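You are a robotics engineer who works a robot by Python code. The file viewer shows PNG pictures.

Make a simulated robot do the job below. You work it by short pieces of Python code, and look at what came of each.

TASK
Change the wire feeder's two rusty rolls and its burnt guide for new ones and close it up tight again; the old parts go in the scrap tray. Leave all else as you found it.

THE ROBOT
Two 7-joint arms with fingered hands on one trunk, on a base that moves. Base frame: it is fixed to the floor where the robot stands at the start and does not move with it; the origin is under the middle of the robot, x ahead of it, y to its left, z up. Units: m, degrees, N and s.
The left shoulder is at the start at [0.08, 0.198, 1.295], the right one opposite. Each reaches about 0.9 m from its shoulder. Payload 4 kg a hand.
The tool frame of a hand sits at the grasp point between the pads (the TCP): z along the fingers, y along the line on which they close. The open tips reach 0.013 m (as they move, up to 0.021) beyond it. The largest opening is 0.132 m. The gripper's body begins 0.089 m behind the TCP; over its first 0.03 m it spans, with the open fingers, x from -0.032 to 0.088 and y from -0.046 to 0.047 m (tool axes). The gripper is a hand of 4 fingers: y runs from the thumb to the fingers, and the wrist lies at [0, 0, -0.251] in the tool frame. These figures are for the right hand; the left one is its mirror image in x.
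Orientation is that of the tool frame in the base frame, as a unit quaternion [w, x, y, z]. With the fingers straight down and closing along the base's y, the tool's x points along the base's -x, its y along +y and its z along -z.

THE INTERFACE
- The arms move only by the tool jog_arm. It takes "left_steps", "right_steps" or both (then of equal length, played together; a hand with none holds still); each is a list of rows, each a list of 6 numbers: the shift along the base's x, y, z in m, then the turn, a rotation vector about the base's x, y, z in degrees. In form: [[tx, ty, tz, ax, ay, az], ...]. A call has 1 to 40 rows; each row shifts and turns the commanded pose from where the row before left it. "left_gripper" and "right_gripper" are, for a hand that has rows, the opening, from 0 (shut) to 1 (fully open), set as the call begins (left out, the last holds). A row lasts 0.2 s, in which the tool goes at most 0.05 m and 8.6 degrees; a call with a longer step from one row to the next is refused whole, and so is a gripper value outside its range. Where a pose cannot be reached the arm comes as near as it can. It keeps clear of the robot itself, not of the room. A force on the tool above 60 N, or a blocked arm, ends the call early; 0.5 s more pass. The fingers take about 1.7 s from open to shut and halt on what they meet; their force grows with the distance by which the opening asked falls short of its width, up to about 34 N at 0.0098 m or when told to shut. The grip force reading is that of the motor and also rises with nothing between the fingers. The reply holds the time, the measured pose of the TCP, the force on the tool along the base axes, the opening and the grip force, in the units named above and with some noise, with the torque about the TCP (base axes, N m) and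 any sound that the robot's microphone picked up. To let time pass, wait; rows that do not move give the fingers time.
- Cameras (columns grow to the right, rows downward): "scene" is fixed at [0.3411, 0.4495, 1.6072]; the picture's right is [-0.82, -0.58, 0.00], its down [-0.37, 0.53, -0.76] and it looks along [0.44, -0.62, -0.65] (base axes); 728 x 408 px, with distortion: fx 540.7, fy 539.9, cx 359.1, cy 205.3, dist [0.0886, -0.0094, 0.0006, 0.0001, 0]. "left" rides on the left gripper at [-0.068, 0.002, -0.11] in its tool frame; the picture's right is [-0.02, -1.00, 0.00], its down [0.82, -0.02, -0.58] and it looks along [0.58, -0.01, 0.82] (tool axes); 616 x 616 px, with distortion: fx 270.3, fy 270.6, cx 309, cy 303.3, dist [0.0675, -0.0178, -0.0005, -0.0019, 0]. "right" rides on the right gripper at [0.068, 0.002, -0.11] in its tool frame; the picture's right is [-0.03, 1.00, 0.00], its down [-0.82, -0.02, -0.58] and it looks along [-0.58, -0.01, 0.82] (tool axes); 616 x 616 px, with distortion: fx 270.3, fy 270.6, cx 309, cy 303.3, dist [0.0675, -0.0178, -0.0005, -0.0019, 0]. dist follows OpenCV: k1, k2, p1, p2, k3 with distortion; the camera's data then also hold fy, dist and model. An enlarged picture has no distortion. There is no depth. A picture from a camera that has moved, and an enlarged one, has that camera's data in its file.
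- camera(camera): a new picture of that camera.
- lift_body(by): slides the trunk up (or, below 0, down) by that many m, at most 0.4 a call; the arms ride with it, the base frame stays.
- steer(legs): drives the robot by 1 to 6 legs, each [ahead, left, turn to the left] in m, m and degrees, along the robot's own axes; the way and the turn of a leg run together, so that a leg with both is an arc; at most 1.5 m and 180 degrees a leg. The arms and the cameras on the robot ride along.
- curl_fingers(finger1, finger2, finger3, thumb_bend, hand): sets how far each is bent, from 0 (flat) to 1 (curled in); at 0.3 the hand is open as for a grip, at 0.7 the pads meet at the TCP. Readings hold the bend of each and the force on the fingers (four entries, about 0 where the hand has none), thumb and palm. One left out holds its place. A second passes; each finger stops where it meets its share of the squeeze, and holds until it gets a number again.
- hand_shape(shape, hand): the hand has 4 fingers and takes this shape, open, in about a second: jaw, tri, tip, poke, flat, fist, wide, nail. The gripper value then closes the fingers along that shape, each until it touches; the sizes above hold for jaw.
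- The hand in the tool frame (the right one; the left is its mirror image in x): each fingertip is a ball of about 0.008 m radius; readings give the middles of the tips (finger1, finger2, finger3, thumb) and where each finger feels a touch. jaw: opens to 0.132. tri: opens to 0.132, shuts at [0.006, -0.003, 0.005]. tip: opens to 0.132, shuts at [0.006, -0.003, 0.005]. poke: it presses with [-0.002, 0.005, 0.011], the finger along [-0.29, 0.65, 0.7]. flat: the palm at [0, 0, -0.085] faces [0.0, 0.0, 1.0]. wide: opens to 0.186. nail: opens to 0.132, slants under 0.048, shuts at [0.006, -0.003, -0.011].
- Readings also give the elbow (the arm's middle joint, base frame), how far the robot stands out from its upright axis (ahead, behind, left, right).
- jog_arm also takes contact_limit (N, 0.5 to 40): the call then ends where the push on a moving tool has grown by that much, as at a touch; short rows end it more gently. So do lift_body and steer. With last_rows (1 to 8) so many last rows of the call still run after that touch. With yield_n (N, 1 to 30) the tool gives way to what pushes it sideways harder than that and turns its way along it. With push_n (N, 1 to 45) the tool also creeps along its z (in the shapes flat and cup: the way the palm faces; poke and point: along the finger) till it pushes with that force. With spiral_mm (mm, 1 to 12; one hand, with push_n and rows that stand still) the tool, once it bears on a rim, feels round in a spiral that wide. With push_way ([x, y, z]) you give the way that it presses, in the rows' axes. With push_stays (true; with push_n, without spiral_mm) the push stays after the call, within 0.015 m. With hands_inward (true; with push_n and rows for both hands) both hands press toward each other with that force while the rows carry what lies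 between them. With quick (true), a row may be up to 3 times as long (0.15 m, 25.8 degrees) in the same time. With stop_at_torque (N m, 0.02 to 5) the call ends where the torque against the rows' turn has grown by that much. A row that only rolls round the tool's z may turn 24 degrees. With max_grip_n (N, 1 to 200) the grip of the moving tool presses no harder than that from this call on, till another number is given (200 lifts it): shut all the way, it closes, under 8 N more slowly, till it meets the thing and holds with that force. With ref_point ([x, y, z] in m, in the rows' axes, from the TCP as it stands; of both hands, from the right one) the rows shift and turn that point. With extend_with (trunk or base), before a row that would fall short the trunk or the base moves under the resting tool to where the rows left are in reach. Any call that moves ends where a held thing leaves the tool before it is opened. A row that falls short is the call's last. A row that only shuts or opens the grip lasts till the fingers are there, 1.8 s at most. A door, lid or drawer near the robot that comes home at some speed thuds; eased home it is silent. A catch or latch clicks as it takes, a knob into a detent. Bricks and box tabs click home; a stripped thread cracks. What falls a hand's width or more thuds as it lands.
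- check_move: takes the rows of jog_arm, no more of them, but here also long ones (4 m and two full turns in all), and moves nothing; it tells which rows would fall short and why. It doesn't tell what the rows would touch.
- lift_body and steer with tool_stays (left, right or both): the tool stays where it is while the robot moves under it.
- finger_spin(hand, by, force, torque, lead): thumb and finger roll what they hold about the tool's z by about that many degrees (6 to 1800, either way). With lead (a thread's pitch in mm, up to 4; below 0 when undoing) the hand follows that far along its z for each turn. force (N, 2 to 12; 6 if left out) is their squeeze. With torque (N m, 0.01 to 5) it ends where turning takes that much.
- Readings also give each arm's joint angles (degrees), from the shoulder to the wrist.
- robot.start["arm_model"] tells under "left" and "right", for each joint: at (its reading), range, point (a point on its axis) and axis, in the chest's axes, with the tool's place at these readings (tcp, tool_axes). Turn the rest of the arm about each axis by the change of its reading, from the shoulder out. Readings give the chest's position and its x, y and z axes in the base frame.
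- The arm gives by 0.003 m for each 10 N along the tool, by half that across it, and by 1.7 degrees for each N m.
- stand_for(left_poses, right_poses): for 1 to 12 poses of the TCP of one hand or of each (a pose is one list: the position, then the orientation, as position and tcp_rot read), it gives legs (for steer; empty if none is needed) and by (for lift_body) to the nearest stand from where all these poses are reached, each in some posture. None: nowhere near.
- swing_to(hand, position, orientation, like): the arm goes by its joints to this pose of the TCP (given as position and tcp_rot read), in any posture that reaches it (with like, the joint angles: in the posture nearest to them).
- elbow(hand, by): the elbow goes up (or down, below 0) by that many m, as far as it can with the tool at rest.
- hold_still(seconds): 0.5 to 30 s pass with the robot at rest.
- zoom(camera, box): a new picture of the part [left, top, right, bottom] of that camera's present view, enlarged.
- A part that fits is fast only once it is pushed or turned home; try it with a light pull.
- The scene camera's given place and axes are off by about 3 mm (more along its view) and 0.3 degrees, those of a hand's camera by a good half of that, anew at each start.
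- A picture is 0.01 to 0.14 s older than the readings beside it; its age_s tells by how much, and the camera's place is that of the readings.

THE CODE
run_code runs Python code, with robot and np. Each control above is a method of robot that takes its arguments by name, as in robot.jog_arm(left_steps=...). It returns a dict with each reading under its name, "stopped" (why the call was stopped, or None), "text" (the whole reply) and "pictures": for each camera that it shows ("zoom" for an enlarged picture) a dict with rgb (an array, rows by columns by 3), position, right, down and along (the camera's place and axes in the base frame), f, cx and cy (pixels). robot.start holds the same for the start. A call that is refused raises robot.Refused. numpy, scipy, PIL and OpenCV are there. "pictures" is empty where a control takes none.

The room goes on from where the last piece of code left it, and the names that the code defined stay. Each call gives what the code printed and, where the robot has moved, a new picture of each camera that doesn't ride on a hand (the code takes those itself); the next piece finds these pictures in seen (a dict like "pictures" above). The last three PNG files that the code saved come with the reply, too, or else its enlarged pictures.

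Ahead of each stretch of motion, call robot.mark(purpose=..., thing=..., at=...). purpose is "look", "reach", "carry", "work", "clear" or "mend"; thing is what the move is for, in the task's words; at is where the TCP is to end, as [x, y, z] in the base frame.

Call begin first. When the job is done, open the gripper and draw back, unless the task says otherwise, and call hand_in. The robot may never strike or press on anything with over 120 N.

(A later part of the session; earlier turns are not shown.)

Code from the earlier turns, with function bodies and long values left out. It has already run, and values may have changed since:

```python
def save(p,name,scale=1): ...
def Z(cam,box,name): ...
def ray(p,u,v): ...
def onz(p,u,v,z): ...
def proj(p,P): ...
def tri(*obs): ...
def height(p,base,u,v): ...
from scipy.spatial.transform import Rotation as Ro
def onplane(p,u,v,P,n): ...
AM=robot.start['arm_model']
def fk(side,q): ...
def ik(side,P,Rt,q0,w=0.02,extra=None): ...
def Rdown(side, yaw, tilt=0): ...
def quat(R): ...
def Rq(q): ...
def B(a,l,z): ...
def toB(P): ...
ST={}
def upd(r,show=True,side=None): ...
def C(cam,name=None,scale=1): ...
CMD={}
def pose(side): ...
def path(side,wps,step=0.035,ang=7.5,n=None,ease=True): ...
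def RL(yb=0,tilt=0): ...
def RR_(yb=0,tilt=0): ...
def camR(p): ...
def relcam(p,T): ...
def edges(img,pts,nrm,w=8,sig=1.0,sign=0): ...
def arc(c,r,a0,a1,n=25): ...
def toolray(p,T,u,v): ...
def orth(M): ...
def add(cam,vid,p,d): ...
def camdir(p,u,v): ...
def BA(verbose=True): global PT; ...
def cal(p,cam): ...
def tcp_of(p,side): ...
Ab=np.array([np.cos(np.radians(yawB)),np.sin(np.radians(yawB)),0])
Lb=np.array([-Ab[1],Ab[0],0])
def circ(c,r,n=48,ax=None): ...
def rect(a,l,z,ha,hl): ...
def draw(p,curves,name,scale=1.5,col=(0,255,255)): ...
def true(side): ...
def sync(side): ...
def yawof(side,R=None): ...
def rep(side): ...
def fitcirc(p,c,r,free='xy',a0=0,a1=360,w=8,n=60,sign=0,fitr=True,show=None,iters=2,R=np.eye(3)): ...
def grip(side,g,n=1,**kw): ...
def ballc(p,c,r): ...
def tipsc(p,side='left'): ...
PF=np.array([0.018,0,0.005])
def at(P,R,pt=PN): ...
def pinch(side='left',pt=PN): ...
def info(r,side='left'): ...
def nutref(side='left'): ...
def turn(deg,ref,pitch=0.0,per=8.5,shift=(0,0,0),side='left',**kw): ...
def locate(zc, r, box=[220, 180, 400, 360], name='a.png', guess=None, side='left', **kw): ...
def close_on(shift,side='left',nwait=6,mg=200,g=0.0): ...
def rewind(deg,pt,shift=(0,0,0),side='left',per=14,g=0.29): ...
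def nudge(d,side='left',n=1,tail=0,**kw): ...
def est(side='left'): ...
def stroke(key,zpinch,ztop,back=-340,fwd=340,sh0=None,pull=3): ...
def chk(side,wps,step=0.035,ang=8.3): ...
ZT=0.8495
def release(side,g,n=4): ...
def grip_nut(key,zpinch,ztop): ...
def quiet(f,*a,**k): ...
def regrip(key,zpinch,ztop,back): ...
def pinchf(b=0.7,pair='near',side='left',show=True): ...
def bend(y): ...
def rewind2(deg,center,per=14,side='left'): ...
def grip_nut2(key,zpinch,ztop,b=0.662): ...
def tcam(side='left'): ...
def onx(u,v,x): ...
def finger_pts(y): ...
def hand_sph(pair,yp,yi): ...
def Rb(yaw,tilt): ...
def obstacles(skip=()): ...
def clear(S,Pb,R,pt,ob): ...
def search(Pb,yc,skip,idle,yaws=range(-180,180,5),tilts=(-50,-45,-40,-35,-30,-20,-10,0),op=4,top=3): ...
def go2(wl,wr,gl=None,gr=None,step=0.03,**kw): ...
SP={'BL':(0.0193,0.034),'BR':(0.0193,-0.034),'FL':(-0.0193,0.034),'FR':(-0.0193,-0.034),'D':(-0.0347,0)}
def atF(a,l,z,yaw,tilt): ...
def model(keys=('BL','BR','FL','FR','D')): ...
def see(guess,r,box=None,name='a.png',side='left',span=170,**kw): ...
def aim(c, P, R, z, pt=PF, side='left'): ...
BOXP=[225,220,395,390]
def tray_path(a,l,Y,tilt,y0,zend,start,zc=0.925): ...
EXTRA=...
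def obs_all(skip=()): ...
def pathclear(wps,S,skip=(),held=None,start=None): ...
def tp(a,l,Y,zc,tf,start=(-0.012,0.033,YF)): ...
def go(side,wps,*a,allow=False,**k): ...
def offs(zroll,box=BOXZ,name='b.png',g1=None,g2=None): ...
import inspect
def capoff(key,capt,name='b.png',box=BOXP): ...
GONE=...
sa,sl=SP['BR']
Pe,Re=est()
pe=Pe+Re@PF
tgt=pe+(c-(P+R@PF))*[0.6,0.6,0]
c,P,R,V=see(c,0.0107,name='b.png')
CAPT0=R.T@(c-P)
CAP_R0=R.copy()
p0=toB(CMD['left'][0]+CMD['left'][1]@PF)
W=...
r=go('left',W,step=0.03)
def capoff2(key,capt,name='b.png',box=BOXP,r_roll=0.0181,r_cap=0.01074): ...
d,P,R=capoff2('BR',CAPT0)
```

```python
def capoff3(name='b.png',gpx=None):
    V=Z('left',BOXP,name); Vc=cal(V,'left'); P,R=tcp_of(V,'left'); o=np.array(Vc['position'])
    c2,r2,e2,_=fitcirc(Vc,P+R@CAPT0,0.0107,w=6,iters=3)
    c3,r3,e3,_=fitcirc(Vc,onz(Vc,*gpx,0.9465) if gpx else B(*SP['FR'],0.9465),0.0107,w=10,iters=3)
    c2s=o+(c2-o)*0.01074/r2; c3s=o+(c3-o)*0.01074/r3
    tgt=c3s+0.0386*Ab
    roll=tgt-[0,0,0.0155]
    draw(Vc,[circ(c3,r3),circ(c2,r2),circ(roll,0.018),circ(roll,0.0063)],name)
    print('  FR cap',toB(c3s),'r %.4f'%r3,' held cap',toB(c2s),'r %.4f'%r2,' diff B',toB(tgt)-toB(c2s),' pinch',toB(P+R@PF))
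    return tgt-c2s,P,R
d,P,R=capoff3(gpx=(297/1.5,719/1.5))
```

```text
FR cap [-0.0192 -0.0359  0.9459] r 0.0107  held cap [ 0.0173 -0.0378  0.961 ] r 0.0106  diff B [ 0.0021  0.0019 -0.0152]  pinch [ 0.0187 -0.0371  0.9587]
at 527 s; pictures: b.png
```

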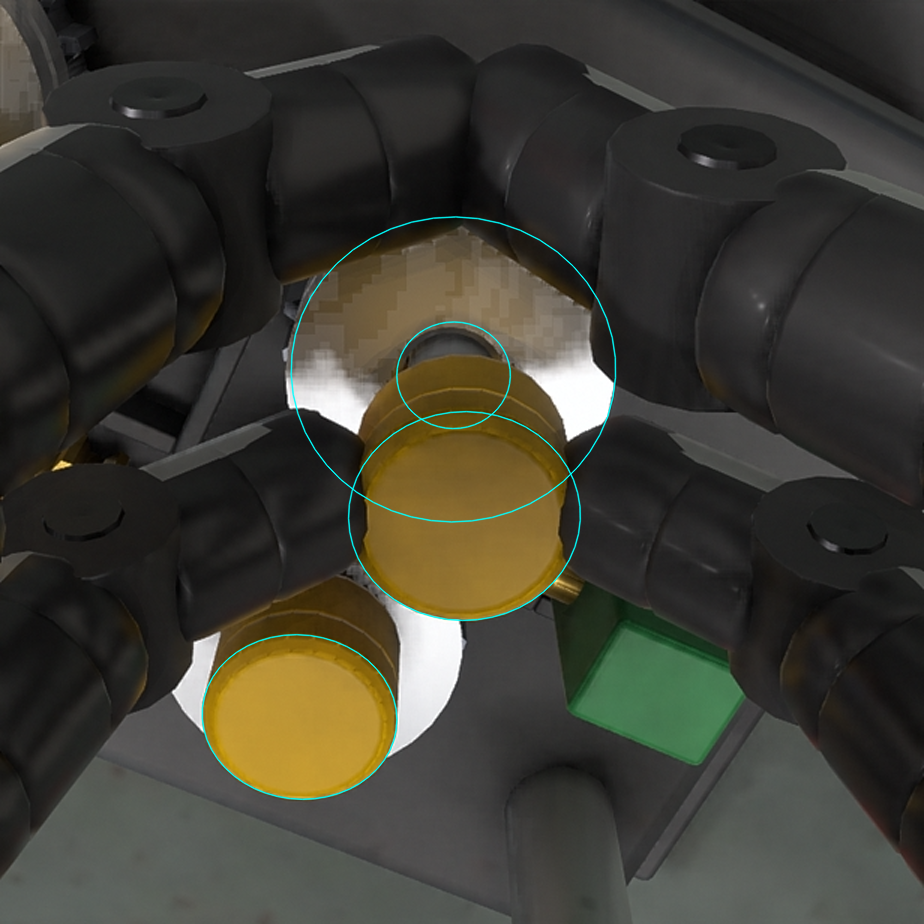

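```python
CMD['left']=est()
r=nudge(0.0013*Ab+0.002*Lb+np.array([0,0,-0.002]),n=1,tail=1)
d,P,R=capoff3()
Z('right',[245,345,345,445],'c.png')
```

```text
t 529.6 stopped: None base [0.4872, 0.08, -54.4] chest z 1.4107
  left pos [ 0.8005 -0.2267  0.9652] B [ 0.0343 -0.0266  0.9652] zax [ 0.1965  0.0486 -0.9793] F [0.1, 0.2, 0.2] T [-0.01, 0.0, -0.01] w 0.0061 gf 34.4 q [-26.8, -22.7, 62.6, 68.8, 41.9, -140.5, -124.2]
  >> ["left joints allow a turn about the tool's z of: [60.0, -300.0]", 'stops so far: 2, the hardest at 65 N']
  FR cap [-0.0189 -0.0348  0.9468] r 0.0108  held cap [ 0.018  -0.0347  0.9591] r 0.0105  diff B [ 0.0017 -0.0001 -0.0123]  pinch [ 0.02   -0.0338  0.9579]
at 532 s; pictures: scene, b.png, c.png
```

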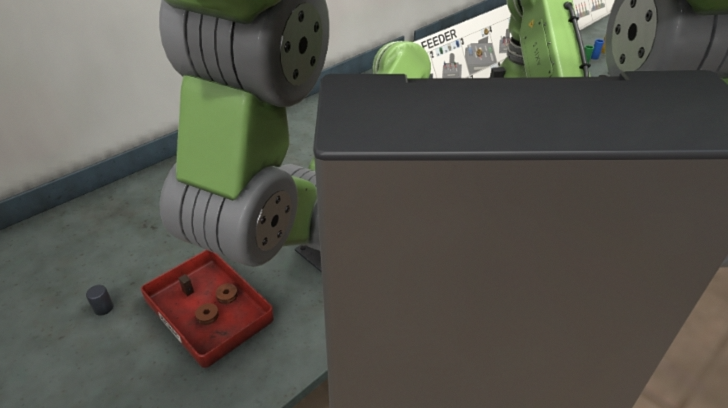

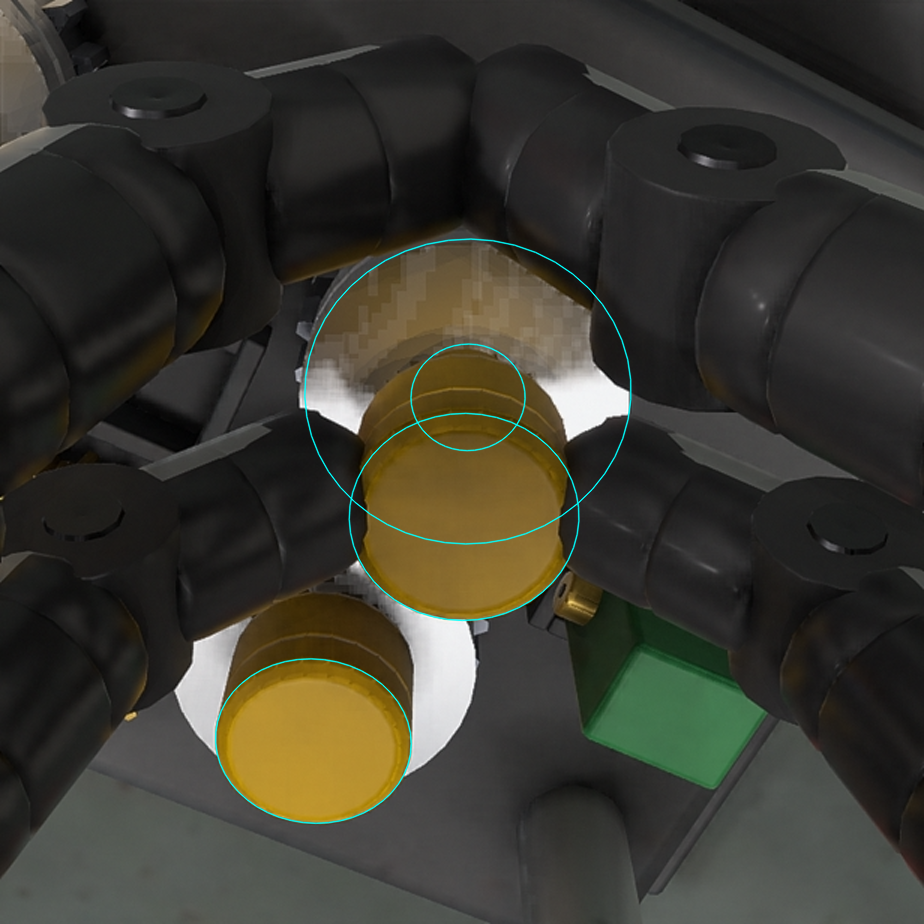

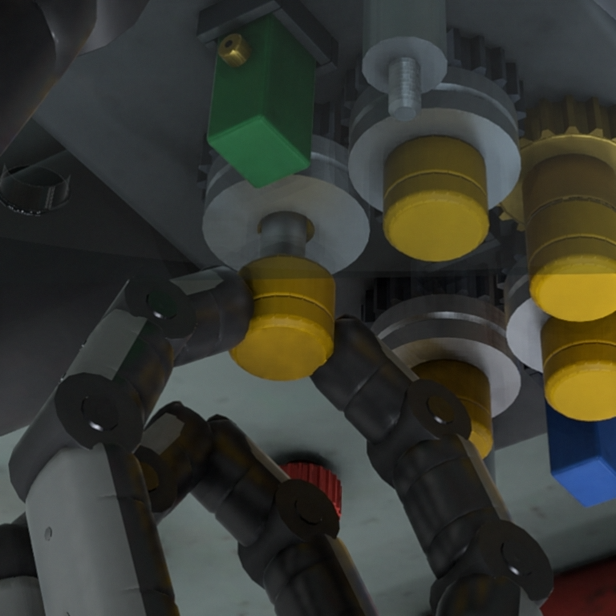

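```python
z=toB(P+R@PF)[2]
r=nudge(0.0006*Ab+np.array([0,0,-0.018]),n=9,contact_limit=4)
print(r.get('heard'))
d,P,R=capoff3()
Z('right',[245,345,345,445],'c.png')
```

```text
t 536.1 stopped: stopped in row 9 (left hand): the force on the tool changed by as much as was asked; the commanded pose now lies on the row's line, as far along as the tool got base [0.4871, 0.08, -54.4] chest z 1.4107
  left pos [ 0.8015 -0.227   0.9515] B [ 0.0353 -0.0267  0.9515] zax [ 0.1967  0.0466 -0.9793] F [1.2, -1.0, 1.0] T [-0.04, 0.02, 0.02] w 0.0061 gf 33.6 q [-26.6, -21.9, 59.7, 69.2, 39.7, -137.2, -126.4]
  >> ["left joints allow a turn about the tool's z of: [50.0, -310.0]", 'stops so far: 2, the hardest at 65 N', "stopped in row 9 (left hand): the force on the tool changed by as much as was asked; the commanded pose now lies on the row's line, as far along as the tool got"]
None
  FR cap [-0.0313 -0.0393  0.9294] r 0.0094  held cap [ 0.0202 -0.0351  0.944 ] r 0.0105  diff B [-0.013  -0.0042 -0.0146]  pinch [ 0.0222 -0.034   0.9426]
at 538 s; pictures: scene, b.png, c.png
```

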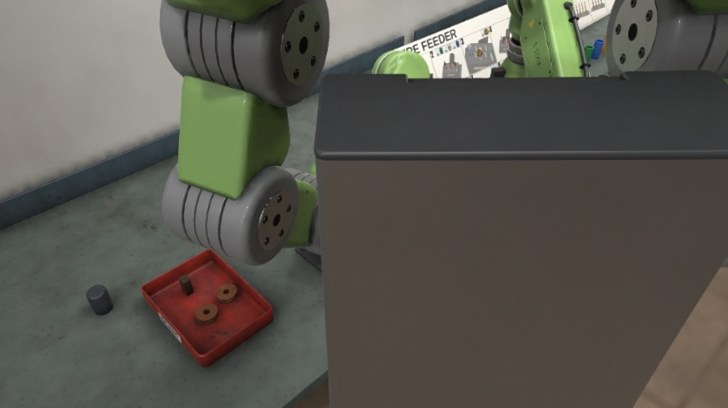

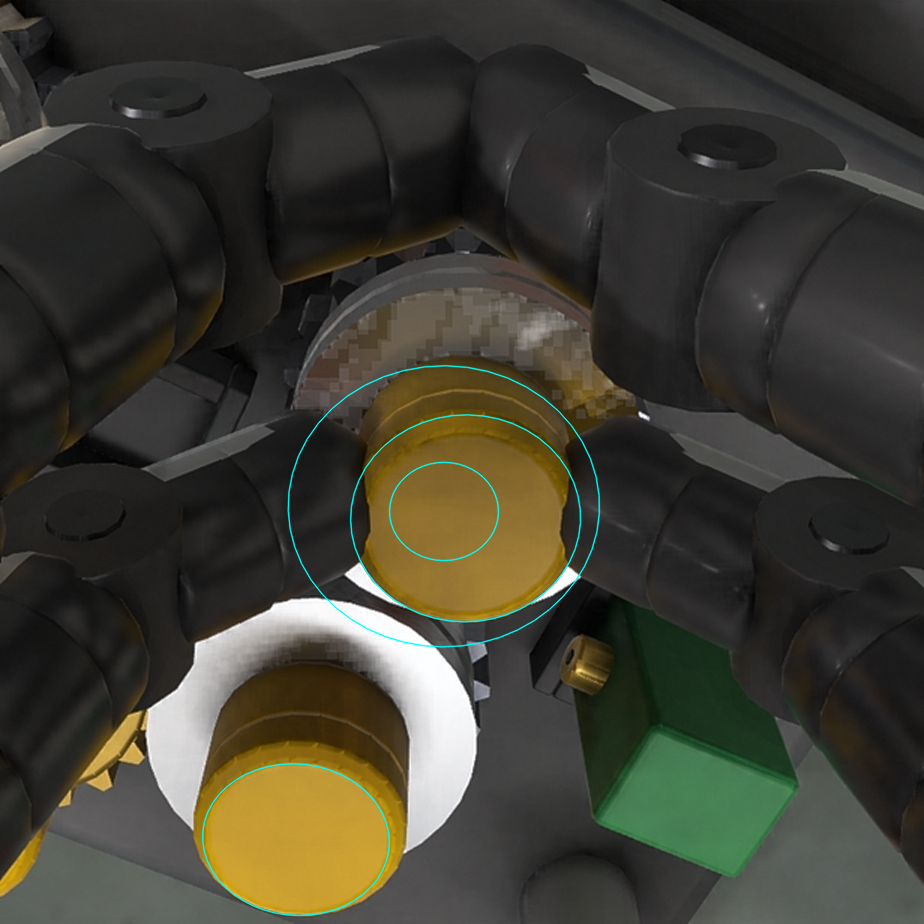

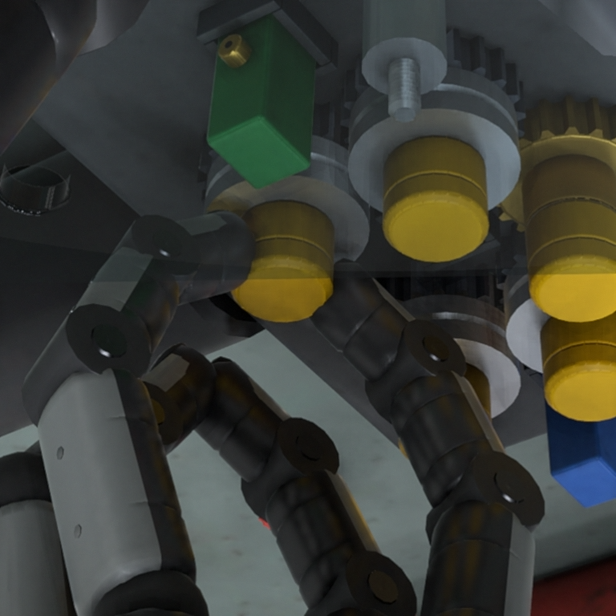

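```python
robot.mark(purpose='work',thing='press the yellow cap home on the back-right spindle',at=list(map(float,CMD['left'][0]-[0,0,0.001])))
r=nudge([0,0,-0.007],n=7,tail=1,contact_limit=20)
print('heard',r.get('heard'),ST.get('left_touch'),ST['left_finger forces'])
Z('right',[245,345,345,445],'c.png')
```

```text
t 540.1 stopped: None base [0.4872, 0.08, -54.4] chest z 1.4095
  left pos [ 0.8013 -0.2274  0.9505] B [ 0.0352 -0.0272  0.9505] zax [ 0.1937  0.0386 -0.9803] F [1.9, 0.1, 14.0] T [-0.03, 0.23, 0.03] w 0.0068 gf 34.1 q [-26.5, -21.8, 59.2, 69.5, 39.3, -136.2, -127.0]
  >> ["left joints allow a turn about the tool's z of: [50.0, -310.0]", 'heard: snap', 'stops so far: 2, the hardest at 65 N']
heard snap [None, [0.0188, 0.0108, 0.0037], [0.0179, -0.0118, 0.004], None] [0.1, 34.9, 35.1, 0.0, 0.1, 0.1]
at 540 s; pictures: scene, c.png
```

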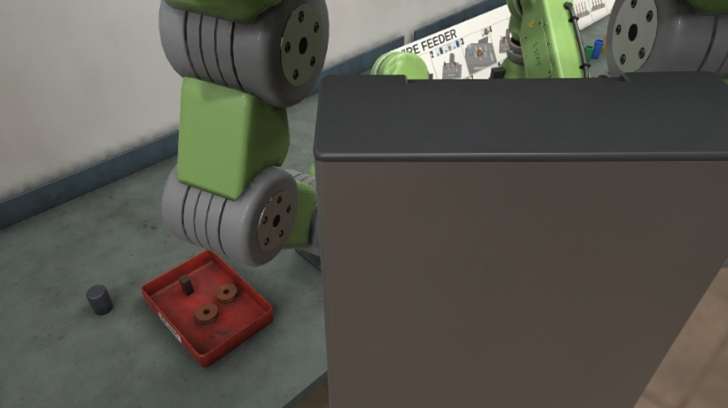

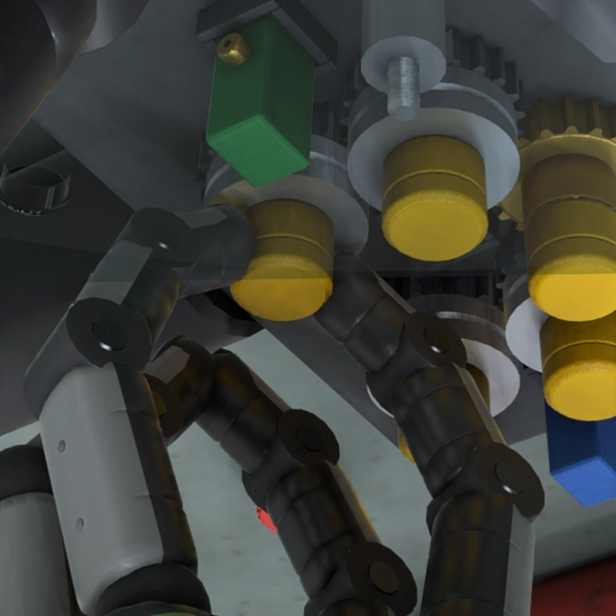

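```python
robot.mark(purpose='clear',thing='yellow cap on the back-right spindle',at=list(map(float,atF(sa,sl,0.985,-155,-12)[0])))
r=nudge([0,0,0.0045],n=2,tail=0); print(r['left_ft_force'])
r=upd(robot.jog_arm(left_steps=[[0]*6]*2+[[0,0,0.008,0,0,0],[0,0,0.015,0,0,0],[0,0,0.015,0,0,0]],left_gripper=0.2),True,'left'); print(r['stopped'],r.get('heard'))
CMD['left']=est()
GONE-={'capBR'}
Z('left',[150,130,470,450],'b.png')
from PIL import Image
p=robot.start['pictures']['scene']
Image.fromarray(p['rgb']).resize((1456,816),Image.LANCZOS).save('a.png')
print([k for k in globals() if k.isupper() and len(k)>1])
```

```text
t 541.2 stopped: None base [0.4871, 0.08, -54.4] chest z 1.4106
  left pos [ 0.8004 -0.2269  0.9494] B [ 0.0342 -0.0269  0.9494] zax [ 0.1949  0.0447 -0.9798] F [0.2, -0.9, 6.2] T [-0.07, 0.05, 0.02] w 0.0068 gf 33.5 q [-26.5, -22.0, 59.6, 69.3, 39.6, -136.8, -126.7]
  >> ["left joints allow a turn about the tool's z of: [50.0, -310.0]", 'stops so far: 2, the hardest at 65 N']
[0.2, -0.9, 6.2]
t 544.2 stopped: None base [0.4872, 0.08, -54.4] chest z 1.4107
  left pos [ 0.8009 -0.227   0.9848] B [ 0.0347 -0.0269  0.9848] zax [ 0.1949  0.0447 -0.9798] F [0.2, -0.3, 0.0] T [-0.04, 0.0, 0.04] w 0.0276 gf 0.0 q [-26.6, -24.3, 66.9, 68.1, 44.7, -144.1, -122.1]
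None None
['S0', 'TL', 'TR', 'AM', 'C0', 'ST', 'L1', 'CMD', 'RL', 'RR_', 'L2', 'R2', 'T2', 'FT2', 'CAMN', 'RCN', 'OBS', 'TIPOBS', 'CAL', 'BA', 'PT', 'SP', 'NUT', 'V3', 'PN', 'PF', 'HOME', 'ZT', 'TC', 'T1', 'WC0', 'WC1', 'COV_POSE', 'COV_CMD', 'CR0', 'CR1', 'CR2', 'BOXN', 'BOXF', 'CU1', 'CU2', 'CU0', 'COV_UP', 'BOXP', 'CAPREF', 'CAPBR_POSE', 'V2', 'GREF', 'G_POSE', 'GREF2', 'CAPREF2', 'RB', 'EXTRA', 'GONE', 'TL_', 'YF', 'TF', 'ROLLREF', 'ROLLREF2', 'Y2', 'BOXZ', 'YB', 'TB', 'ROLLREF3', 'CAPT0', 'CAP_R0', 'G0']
at 544 s; pictures: scene, b.png, a.png
```

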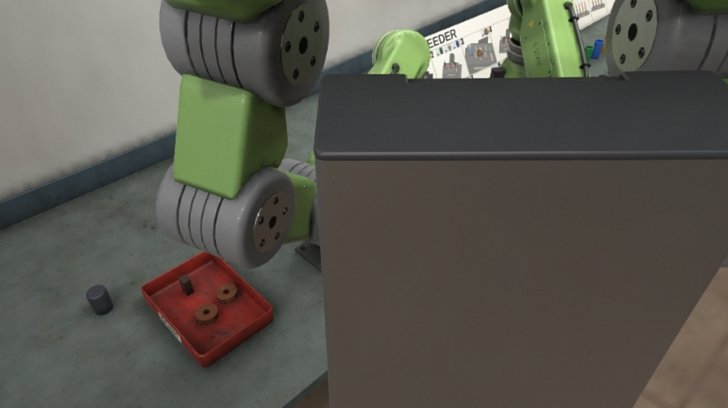

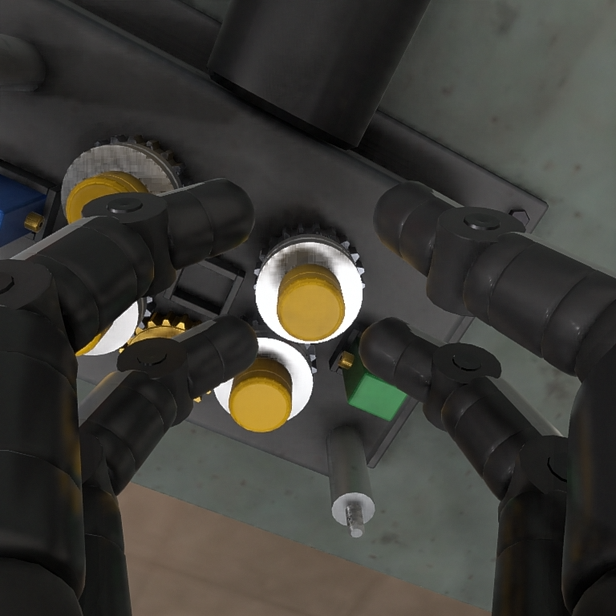

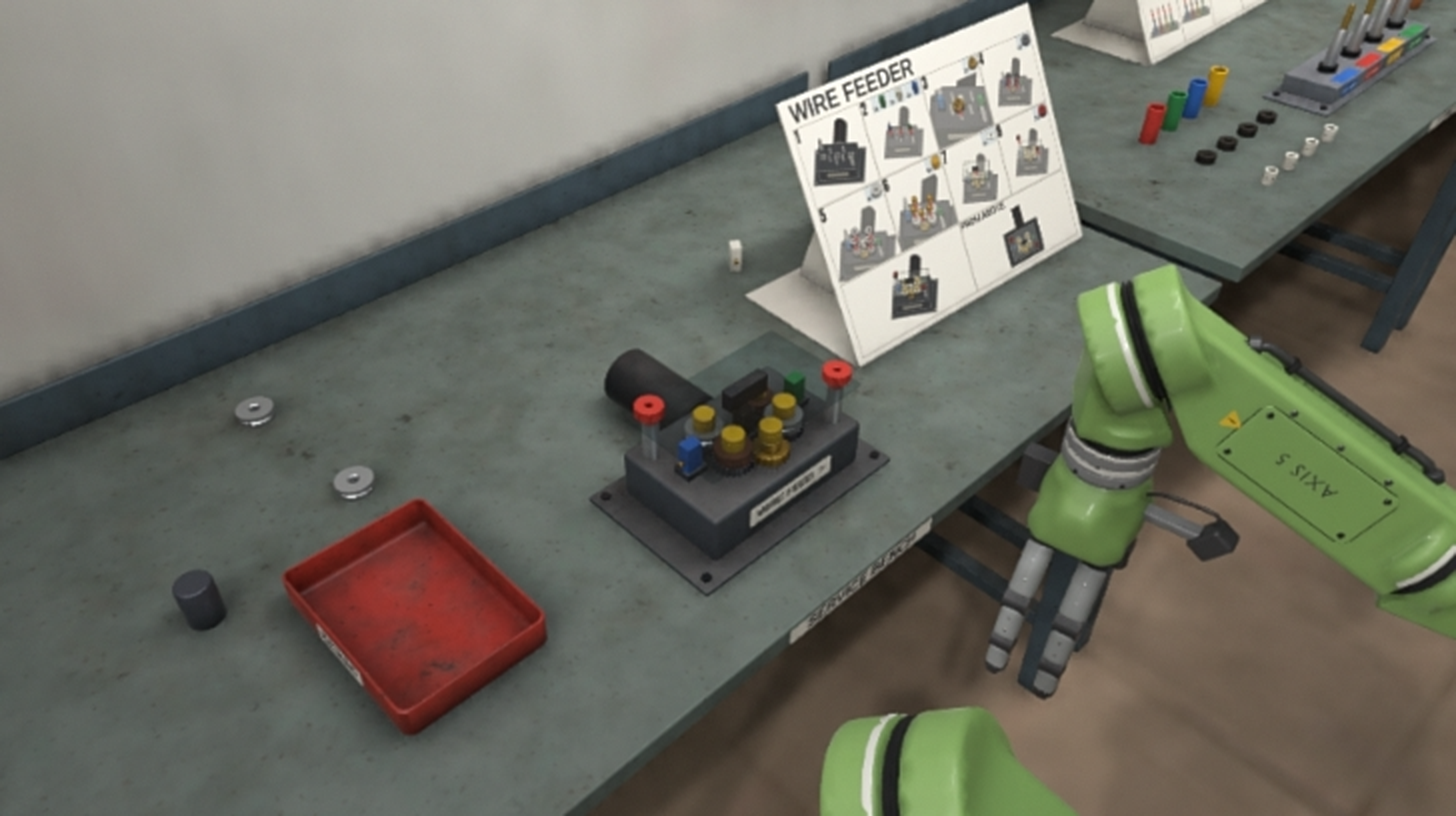

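```python
p0=cal(robot.start['pictures']['scene'],'scene')
for nm,(u,v,z) in dict(leg=(1035/2,693/2,0),guide_base=(735/2,271/2,ZT),guide_top=(735/2,241/2,ZT+0.035),signBL=(863/2,363/2,ZT),signBR=(1082/2,236/2,ZT),foot=(747/2,295/2,ZT),benchcorner=(1222/2,284/2,ZT),signTL=(778/2,103/2,1.114),signTR=(1027/2,3/2,1.114),edge1=(790/2,632/2,ZT),motor_end=(628/2,352/2,0.91)).items():
    print(nm,toB(onz(p0,u,v,z)))
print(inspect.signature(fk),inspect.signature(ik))
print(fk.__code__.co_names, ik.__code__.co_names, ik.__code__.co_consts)
print(AM['left'] if 'left' in AM else AM)
im=Image.fromarray(robot.start['pictures']['scene']['rgb']).crop((340,90,440,190)).resize((900,900),Image.LANCZOS); im.save('a.png')
```

```text
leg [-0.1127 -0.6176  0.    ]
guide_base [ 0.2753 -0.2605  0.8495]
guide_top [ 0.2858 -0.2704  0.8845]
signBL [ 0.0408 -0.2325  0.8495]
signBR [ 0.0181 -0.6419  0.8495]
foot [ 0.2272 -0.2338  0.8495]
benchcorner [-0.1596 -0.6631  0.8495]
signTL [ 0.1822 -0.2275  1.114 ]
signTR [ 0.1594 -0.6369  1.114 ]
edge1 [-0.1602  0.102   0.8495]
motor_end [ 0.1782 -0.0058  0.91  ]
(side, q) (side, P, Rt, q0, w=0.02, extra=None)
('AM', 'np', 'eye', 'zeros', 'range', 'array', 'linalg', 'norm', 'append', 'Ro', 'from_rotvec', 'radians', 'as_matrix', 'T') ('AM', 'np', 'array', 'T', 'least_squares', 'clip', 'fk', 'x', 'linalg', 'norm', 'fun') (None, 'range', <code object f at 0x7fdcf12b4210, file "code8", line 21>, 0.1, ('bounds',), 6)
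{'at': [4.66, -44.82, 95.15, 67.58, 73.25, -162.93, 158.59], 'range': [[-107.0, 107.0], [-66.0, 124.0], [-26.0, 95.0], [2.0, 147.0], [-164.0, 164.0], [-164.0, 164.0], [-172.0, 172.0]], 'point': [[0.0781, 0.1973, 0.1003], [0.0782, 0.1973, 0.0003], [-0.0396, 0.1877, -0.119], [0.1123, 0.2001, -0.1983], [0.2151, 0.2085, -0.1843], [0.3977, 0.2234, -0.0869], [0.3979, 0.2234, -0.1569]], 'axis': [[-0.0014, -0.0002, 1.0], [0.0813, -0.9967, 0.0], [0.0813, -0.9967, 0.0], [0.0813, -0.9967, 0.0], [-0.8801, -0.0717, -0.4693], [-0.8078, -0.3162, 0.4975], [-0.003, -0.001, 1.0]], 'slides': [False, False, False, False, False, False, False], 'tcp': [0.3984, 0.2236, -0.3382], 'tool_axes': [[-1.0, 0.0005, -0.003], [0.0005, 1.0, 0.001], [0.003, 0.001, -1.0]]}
at 544 s; pictures: a.png
```

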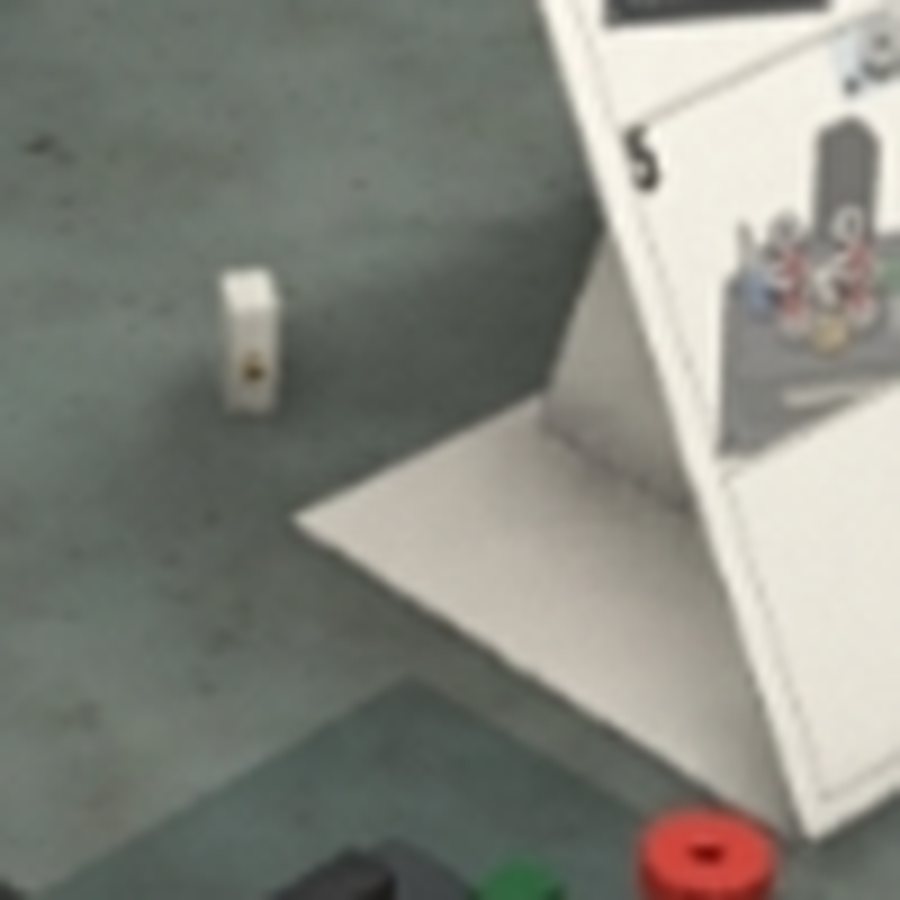

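```python
from scipy.optimize import least_squares
def FK(q,side='left'):
    m=robot.start['arm_model'][side]; T=np.eye(3); t=np.zeros(3); pts=[]
    for i in range(7):
        p=np.array(m['point'][i]); ax=np.array(m['axis'][i]); ax=ax/np.linalg.norm(ax)
        pts.append(T@p+t)
        Ri=Ro.from_rotvec(ax*np.radians(q[i]-m['at'][i])).as_matrix()
        t=t+T@(p-Ri@p); T=T@Ri
    return np.array(pts),T@np.array(m['tcp'])+t,T@np.array(m['tool_axes']).T
def chest(bx,by,hd,cz): return np.array([bx,by,cz]),Ro.from_euler('z',hd,degrees=True).as_matrix()
pts,tc,Rt=FK(ST['left_joint angles']); cp=np.array(ST['chest position']); cR=np.array(ST['chest axes']).T
print(cp+cR@tc,ST['left_position'],'\n',cR@Rt-Rq(ST['left_tcp_rot']))
print([toB(cp+cR@p) for p in pts],ST['left_elbow'])
rng=np.array(robot.start['arm_model']['left']['range'])
def IK(P,R,cp,cR,q0,fix=None,w=0.0003):
    Pl=cR.T@(P-cp); Rl=cR.T@R
    def f(q):
        _,tc,Rt=FK(q); e=[*(tc-Pl),*(0.2*Ro.from_matrix(Rt.T@Rl).as_rotvec()),*(w*np.radians(q-q0))]
        if fix: e.append(np.radians(q[fix[0]]-fix[1])*0.1)
        return e
    s=least_squares(f,np.clip(q0,rng[:,0]+.1,rng[:,1]-.1),bounds=(rng[:,0],rng[:,1])); return s.x,np.linalg.norm(s.fun[:6])
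SG=[B(0.039,-0.2325,ZT),B(0.185,-0.230,1.114),B(0.162,-0.638,1.114),B(0.016,-0.642,ZT)]
SGP=np.array([SG[0]+(SG[1]-SG[0])*u+(SG[3]-SG[0])*v for u in np.linspace(0,1,31) for v in np.linspace(0,1,42)])
def signclear(q,cp,cR):
    pts,tc,Rt=FK(q); pw=np.array([cp+cR@p for p in pts]); P=cp+cR@tc; R=cR@Rt
    def dseg(a,b): 
        t=np.clip((SGP-a)@(b-a)/((b-a)@(b-a)),0,1); return np.linalg.norm(SGP-(a+t[:,None]*(b-a)),axis=1).min()
    return dict(fore=dseg(pw[4],pw[5]),hand=dseg(pw[5],P+R@[0,0,-0.1]),cam=np.linalg.norm(SGP-(P+R@[-0.068,0,-0.11]),axis=1).min(),elb=dseg(pw[3],pw[4])),pw
G=(0.279,-0.265)
for (ba,bl,hd) in [(-0.27,0.05,-54.4),(-0.27,0.08,-54.4),(-0.29,0.05,-54.4),(-0.27,0.1,-54.4),(-0.28,0.08,-64),(-0.28,0.12,-70)]:
    b=B(ba,bl,0); cp,cR=chest(b[0],b[1],hd,1.41)
    for tilt in [-12,-18]:
        P,R=atF(*G,0.881,53.6,tilt)
        q,e=IK(P,R,cp,cR,np.array([0,20,20,50,10,-105,60.]))
        d,pw=signclear(q,cp,cR)
        print((ba,bl,hd),tilt,'err %.4f'%e,np.round(q),{k:round(v,3) for k,v in d.items()},'sh',toB(pw[1])[:2],'wr',toB(pw[5]),'el',toB(pw[4])[2].round(3))
```

```text
[ 0.8009 -0.2241  0.9864] [0.8009, -0.227, 0.9848] 
 [[-0.0005  0.0032  0.0012]
 [ 0.0029  0.0008 -0.0014]
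 [-0.0008 -0.001   0.0002]]
[array([-0.1363,  0.3039,  1.511 ]), array([-0.1363,  0.304 ,  1.411 ]), array([-0.1595,  0.3691,  1.2579]), array([-0.1123,  0.2371,  1.1586]), array([-0.0773,  0.1391,  1.1593]), array([-0.0121, -0.0438,  1.2326]), array([ 0.0007, -0.0383,  1.164 ])] [0.7068, 0.0576, 1.1572]
(-0.27, 0.05, -54.4) -12 err 0.0000 [  -1.   28.   19.   43.   46. -106.   42.] {'fore': np.float64(0.08), 'hand': np.float64(0.112), 'cam': np.float64(0.105), 'elb': np.float64(0.145)} sh [-0.077   0.1383] wr [ 0.3002 -0.2362  1.1354] el 1.137
(-0.27, 0.05, -54.4) -18 err 0.0000 [   2.   28.   18.   43.   52. -106.   39.] {'fore': np.float64(0.1), 'hand': np.float64(0.125), 'cam': np.float64(0.109), 'elb': np.float64(0.157)} sh [-0.077   0.1383] wr [ 0.3158 -0.215   1.1303] el 1.133
(-0.27, 0.08, -54.4) -12 err 0.0000 [  -3.   37.   12.   37.   43. -101.   41.] {'fore': np.float64(0.085), 'hand': np.float64(0.112), 'cam': np.float64(0.105), 'elb': np.float64(0.152)} sh [-0.077   0.1683] wr [ 0.3002 -0.2362  1.1354] el 1.15
(-0.27, 0.08, -54.4) -18 err 0.0000 [  -1.   36.   13.   37.   49. -101.   37.] {'fore': np.float64(0.105), 'hand': np.float64(0.125), 'cam': np.float64(0.109), 'elb': np.float64(0.164)} sh [-0.077   0.1683] wr [ 0.3158 -0.215   1.1303] el 1.146
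(-0.29, 0.05, -54.4) -12 err 0.0000 [   0.   34.   15.   39.   44. -104.   39.] {'fore': np.float64(0.079), 'hand': np.float64(0.112), 'cam': np.float64(0.105), 'elb': np.float64(0.144)} sh [-0.097   0.1383] wr [ 0.3001 -0.2362  1.1354] el 1.145
(-0.29, 0.05, -54.4) -18 err 0.0000 [   3.   33.   14.   39.   50. -103.   35.] {'fore': np.float64(0.099), 'hand': np.float64(0.125), 'cam': np.float64(0.109), 'elb': np.float64(0.155)} sh [-0.097   0.1383] wr [ 0.3158 -0.215   1.1303] el 1.142
(-0.27, 0.1, -54.4) -12 err 0.0000 [ -5.  44.   7.  31.  41. -96.  39.] {'fore': np.float64(0.088), 'hand': np.float64(0.112), 'cam': np.float64(0.105), 'elb': np.float64(0.157)} sh [-0.077   0.1883] wr [ 0.3001 -0.2362  1.1354] el 1.163
(-0.27, 0.1, -54.4) -18 err 0.0000 [ -2.  42.   7.  33.  47. -96.  36.] {'fore': np.float64(0.108), 'hand': np.float64(0.125), 'cam': np.float64(0.109), 'elb': np.float64(0.169)} sh [-0.077   0.1883] wr [ 0.3158 -0.215   1.1303] el 1.157
(-0.28, 0.08, -64) -12 err 0.0000 [   9.   27.   19.   44.   46. -107.   42.] {'fore': np.float64(0.079), 'hand': np.float64(0.112), 'cam': np.float64(0.105), 'elb': np.float64(0.145)} sh [-0.075   0.1349] wr [ 0.3002 -0.2362  1.1354] el 1.135
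(-0.28, 0.08, -64) -18 err 0.0000 [  12.   26.   19.   44.   52. -107.   39.] {'fore': np.float64(0.1), 'hand': np.float64(0.125), 'cam': np.float64(0.109), 'elb': np.float64(0.156)} sh [-0.075   0.1349] wr [ 0.3158 -0.215   1.1303] el 1.131
(-0.28, 0.12, -70) -12 err 0.0000 [  13.   30.   17.   41.   45. -105.   43.] {'fore': np.float64(0.083), 'hand': np.float64(0.112), 'cam': np.float64(0.105), 'elb': np.float64(0.149)} sh [-0.0704  0.1532] wr [ 0.3002 -0.2362  1.1354] el 1.14
(-0.28, 0.12, -70) -18 err 0.0000 [  16.   29.   17.   42.   51. -104.   39.] {'fore': np.float64(0.103), 'hand': np.float64(0.125), 'cam': np.float64(0.109), 'elb': np.float64(0.161)} sh [-0.0704  0.1532] wr [ 0.3158 -0.215   1.1303] el 1.136
at 544 s; pictures: none, as the robot has not moved
```

```python
W1=[atF(0.06,-0.025,1.005,-140,-13),atF(0.16,0.0,1.0,-95,-13)]
W2=[atF(0.22,0.015,0.985,-20,-13),atF(0.25,0.0,0.95,53.6,-13)]
print(pathclear(W1+W2,hand_sph('far',22,22)))
print(chk('left',W1+W2[:1],0.03))
robot.mark(purpose='reach',thing='new guide',at=list(map(float,atF(*G,0.881,53.6,-13)[0])))
r=go('left',W1,grip=0.22,step=0.03)
LA=C('left','a.png',1.5)
```

```text
[(25.6, 'capBR'), (58.3, 'capBR'), (72.6, 'motor'), (57.5, 'motor')]
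every row is in reach
t 546.5 stopped: None base [0.4872, 0.08, -54.4] chest z 1.4198
  left pos [ 0.9355 -0.2083  1.0081] B [0.1636 0.0163 1.0081] zax [ 0.0607  0.2228 -0.973 ] F [1.1, -0.4, 0.2] T [0.0, 0.01, -0.02] w 0.0294 gf 0.1 q [-5.7, -8.3, 76.5, 34.2, 47.9, -145.2, -80.6]
  >> ["left joints allow a turn about the tool's z of: [100.0, -260.0]", 'stops so far: 2, the hardest at 65 N']
at 546 s; pictures: scene, a.png
```

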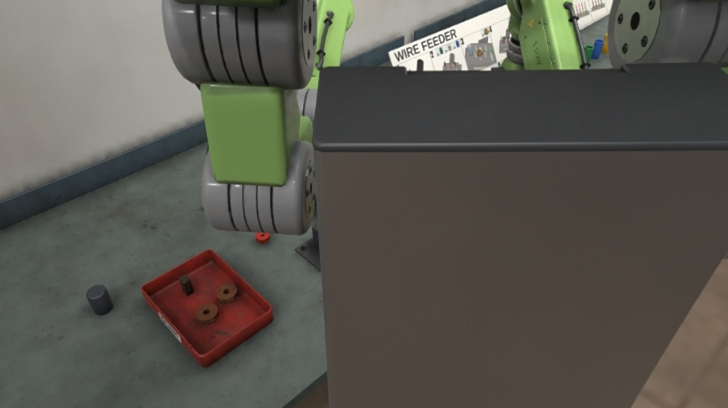

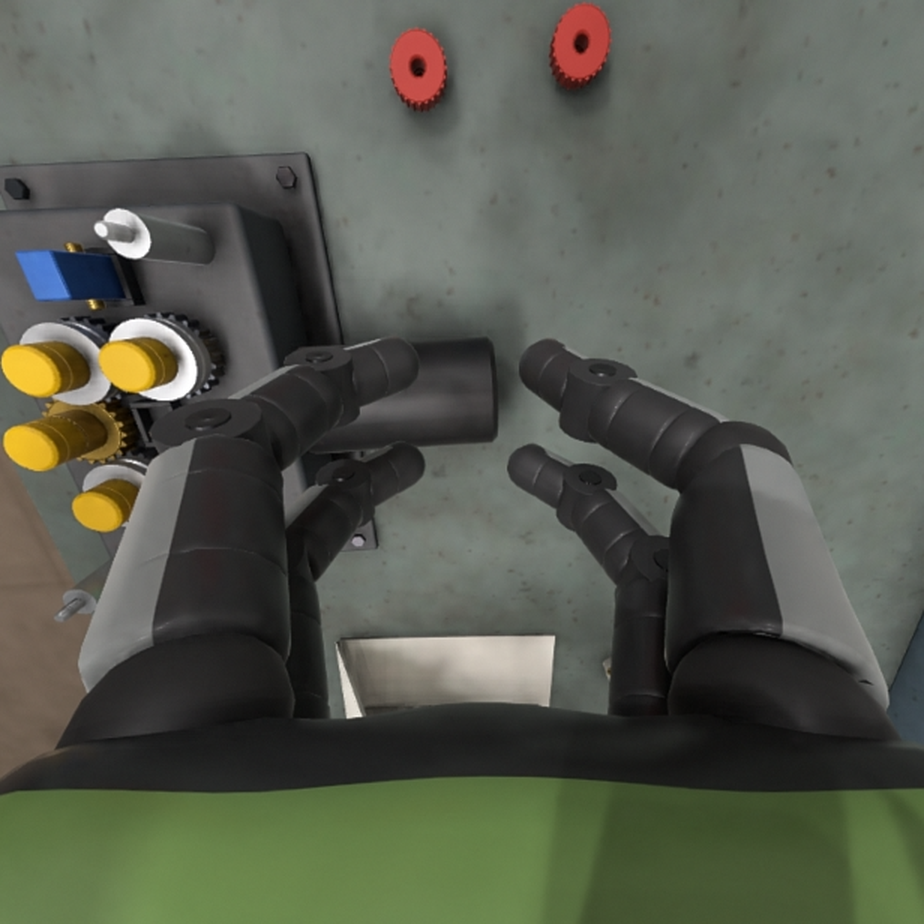

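```python
pc=cal(LA,'left')
for nm,(u,v,z) in dict(footback=(555,636,ZT+0.002),footfront=(338,638,ZT+0.002),guide=(606,660,ZT),motor_end=(497,400,0.88)).items():
    print(nm,toB(onz(pc,u/1.5,v/1.5,z)))
print(proj(pc,B(*G,ZT))*1.5,proj(pc,B(*G,ZT+0.035))*1.5)
V=Z('left',[340,400,460,520],'a.png')
```

```text
footback [ 0.227  -0.2285  0.8515]
footfront [ 0.0388 -0.2173  0.8515]
guide [ 0.2733 -0.2605  0.8495]
motor_end [ 0.1811 -0.0072  0.88  ]
[[612.1467 663.5736]] [[627.4276 700.7594]]
at 546 s; pictures: a.png
```

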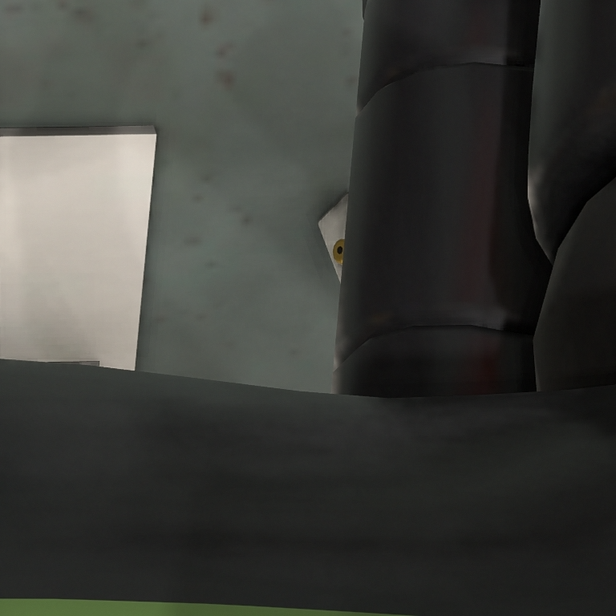

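```python
r=go('left',W2,grip=0.24,step=0.03)
BASE0=np.array(ST['robot x, y, heading']); RIGHT0=true('right')
b=B(-0.277,0.072,0); h=np.radians(BASE0[2]); dv=b[:2]-BASE0[:2]
leg=[float(dv@[np.cos(h),np.sin(h)]),float(dv@[-np.sin(h),np.cos(h)]),0.0]; print(leg)
r=upd(robot.steer(legs=[leg]),True,'left'); print(r['stopped'],r['robot x, y, heading'],toB([*r['robot x, y, heading'][:2],0]))
CMD['left']=est(); CMD['right']=est('right')
print(toB(CMD['left'][0]),toB(CMD['right'][0]),ST['right_ft_force'])
LB=C('left','a.png',1.3); C('right','b.png',1.3)
```

```text
t 550.7 stopped: None base [0.4872, 0.08, -54.4] chest z 1.4051
  left pos [ 1.0085 -0.2517  0.9601] B [ 0.2433 -0.0129  0.9601] zax [-0.1632 -0.1604 -0.9735] F [0.2, -0.5, 0.0] T [0.05, 0.03, 0.03] w 0.0318 gf 0.0 q [10.7, 4.5, 72.9, 13.5, 49.5, -111.3, 33.2]
  >> ["left joints allow a turn about the tool's z of: [220.0, -140.0]", 'stops so far: 2, the hardest at 65 N']
[0.13876417478036993, -0.06798155973441454, 0.0]
t 552.8 stopped: None base [0.5099, -0.0688, -54.6] chest z 1.4053
  left pos [ 1.0334 -0.4051  0.9588] B [ 0.2961 -0.1591  0.9588] zax [-0.1633 -0.1601 -0.9735] F [-0.6, -0.8, 0.6] T [0.0, -0.04, 0.01] w 0.0318 gf 0.0 q [10.6, 4.4, 73.1, 13.6, 49.5, -111.4, 33.1]
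None [0.5099, -0.0688, -54.6] [-0.2804  0.075   0.    ]
[ 0.2957 -0.1593  0.959 ] [-0.0741 -0.3645  1.0617] [0.2, 0.1, -1.4]
at 553 s; pictures: scene, a.png, b.png
```

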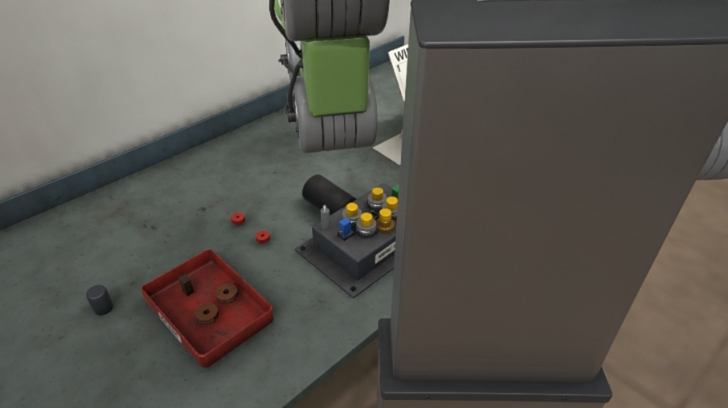

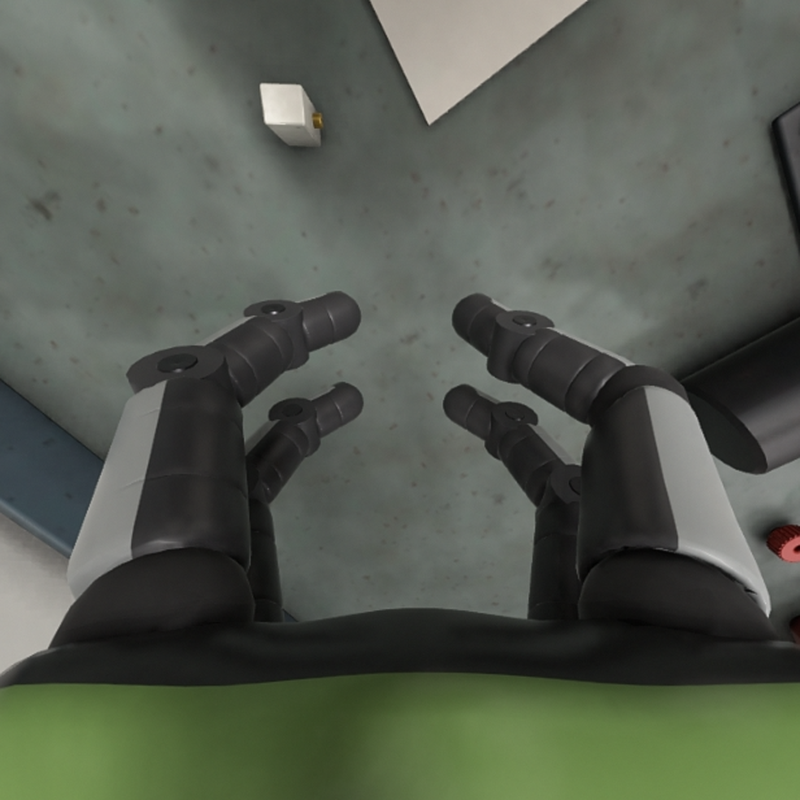

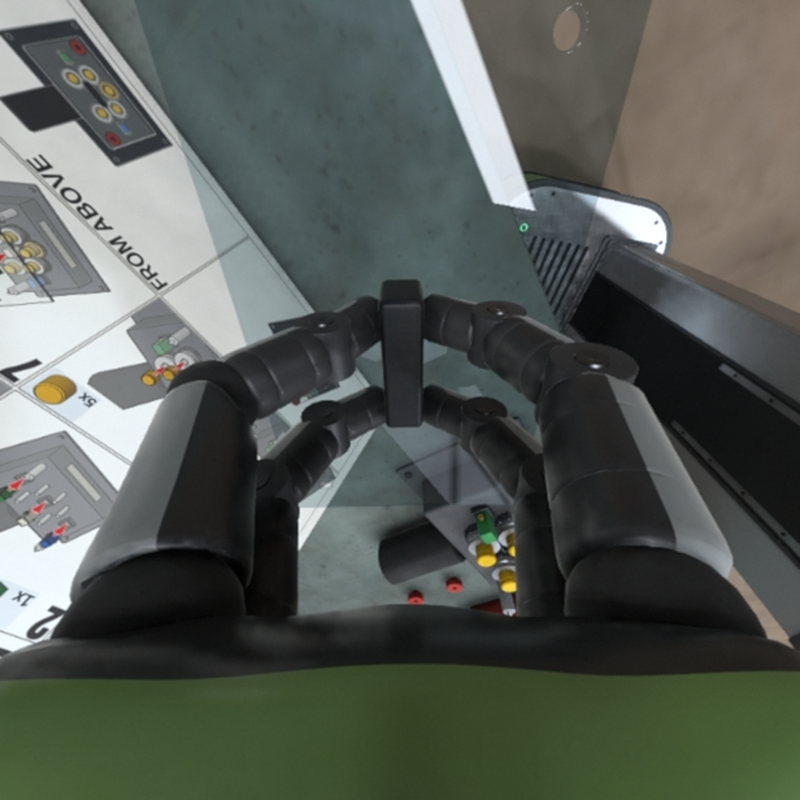

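```python
VG=Z('left',[180,45,270,135],'a.png'); print(ST['left_elbow'],toB(ST['left_elbow']))
```

```text
[0.8504, -0.1483, 1.2347] [0.0689 0.0596 1.2347]
at 553 s; pictures: a.png
```

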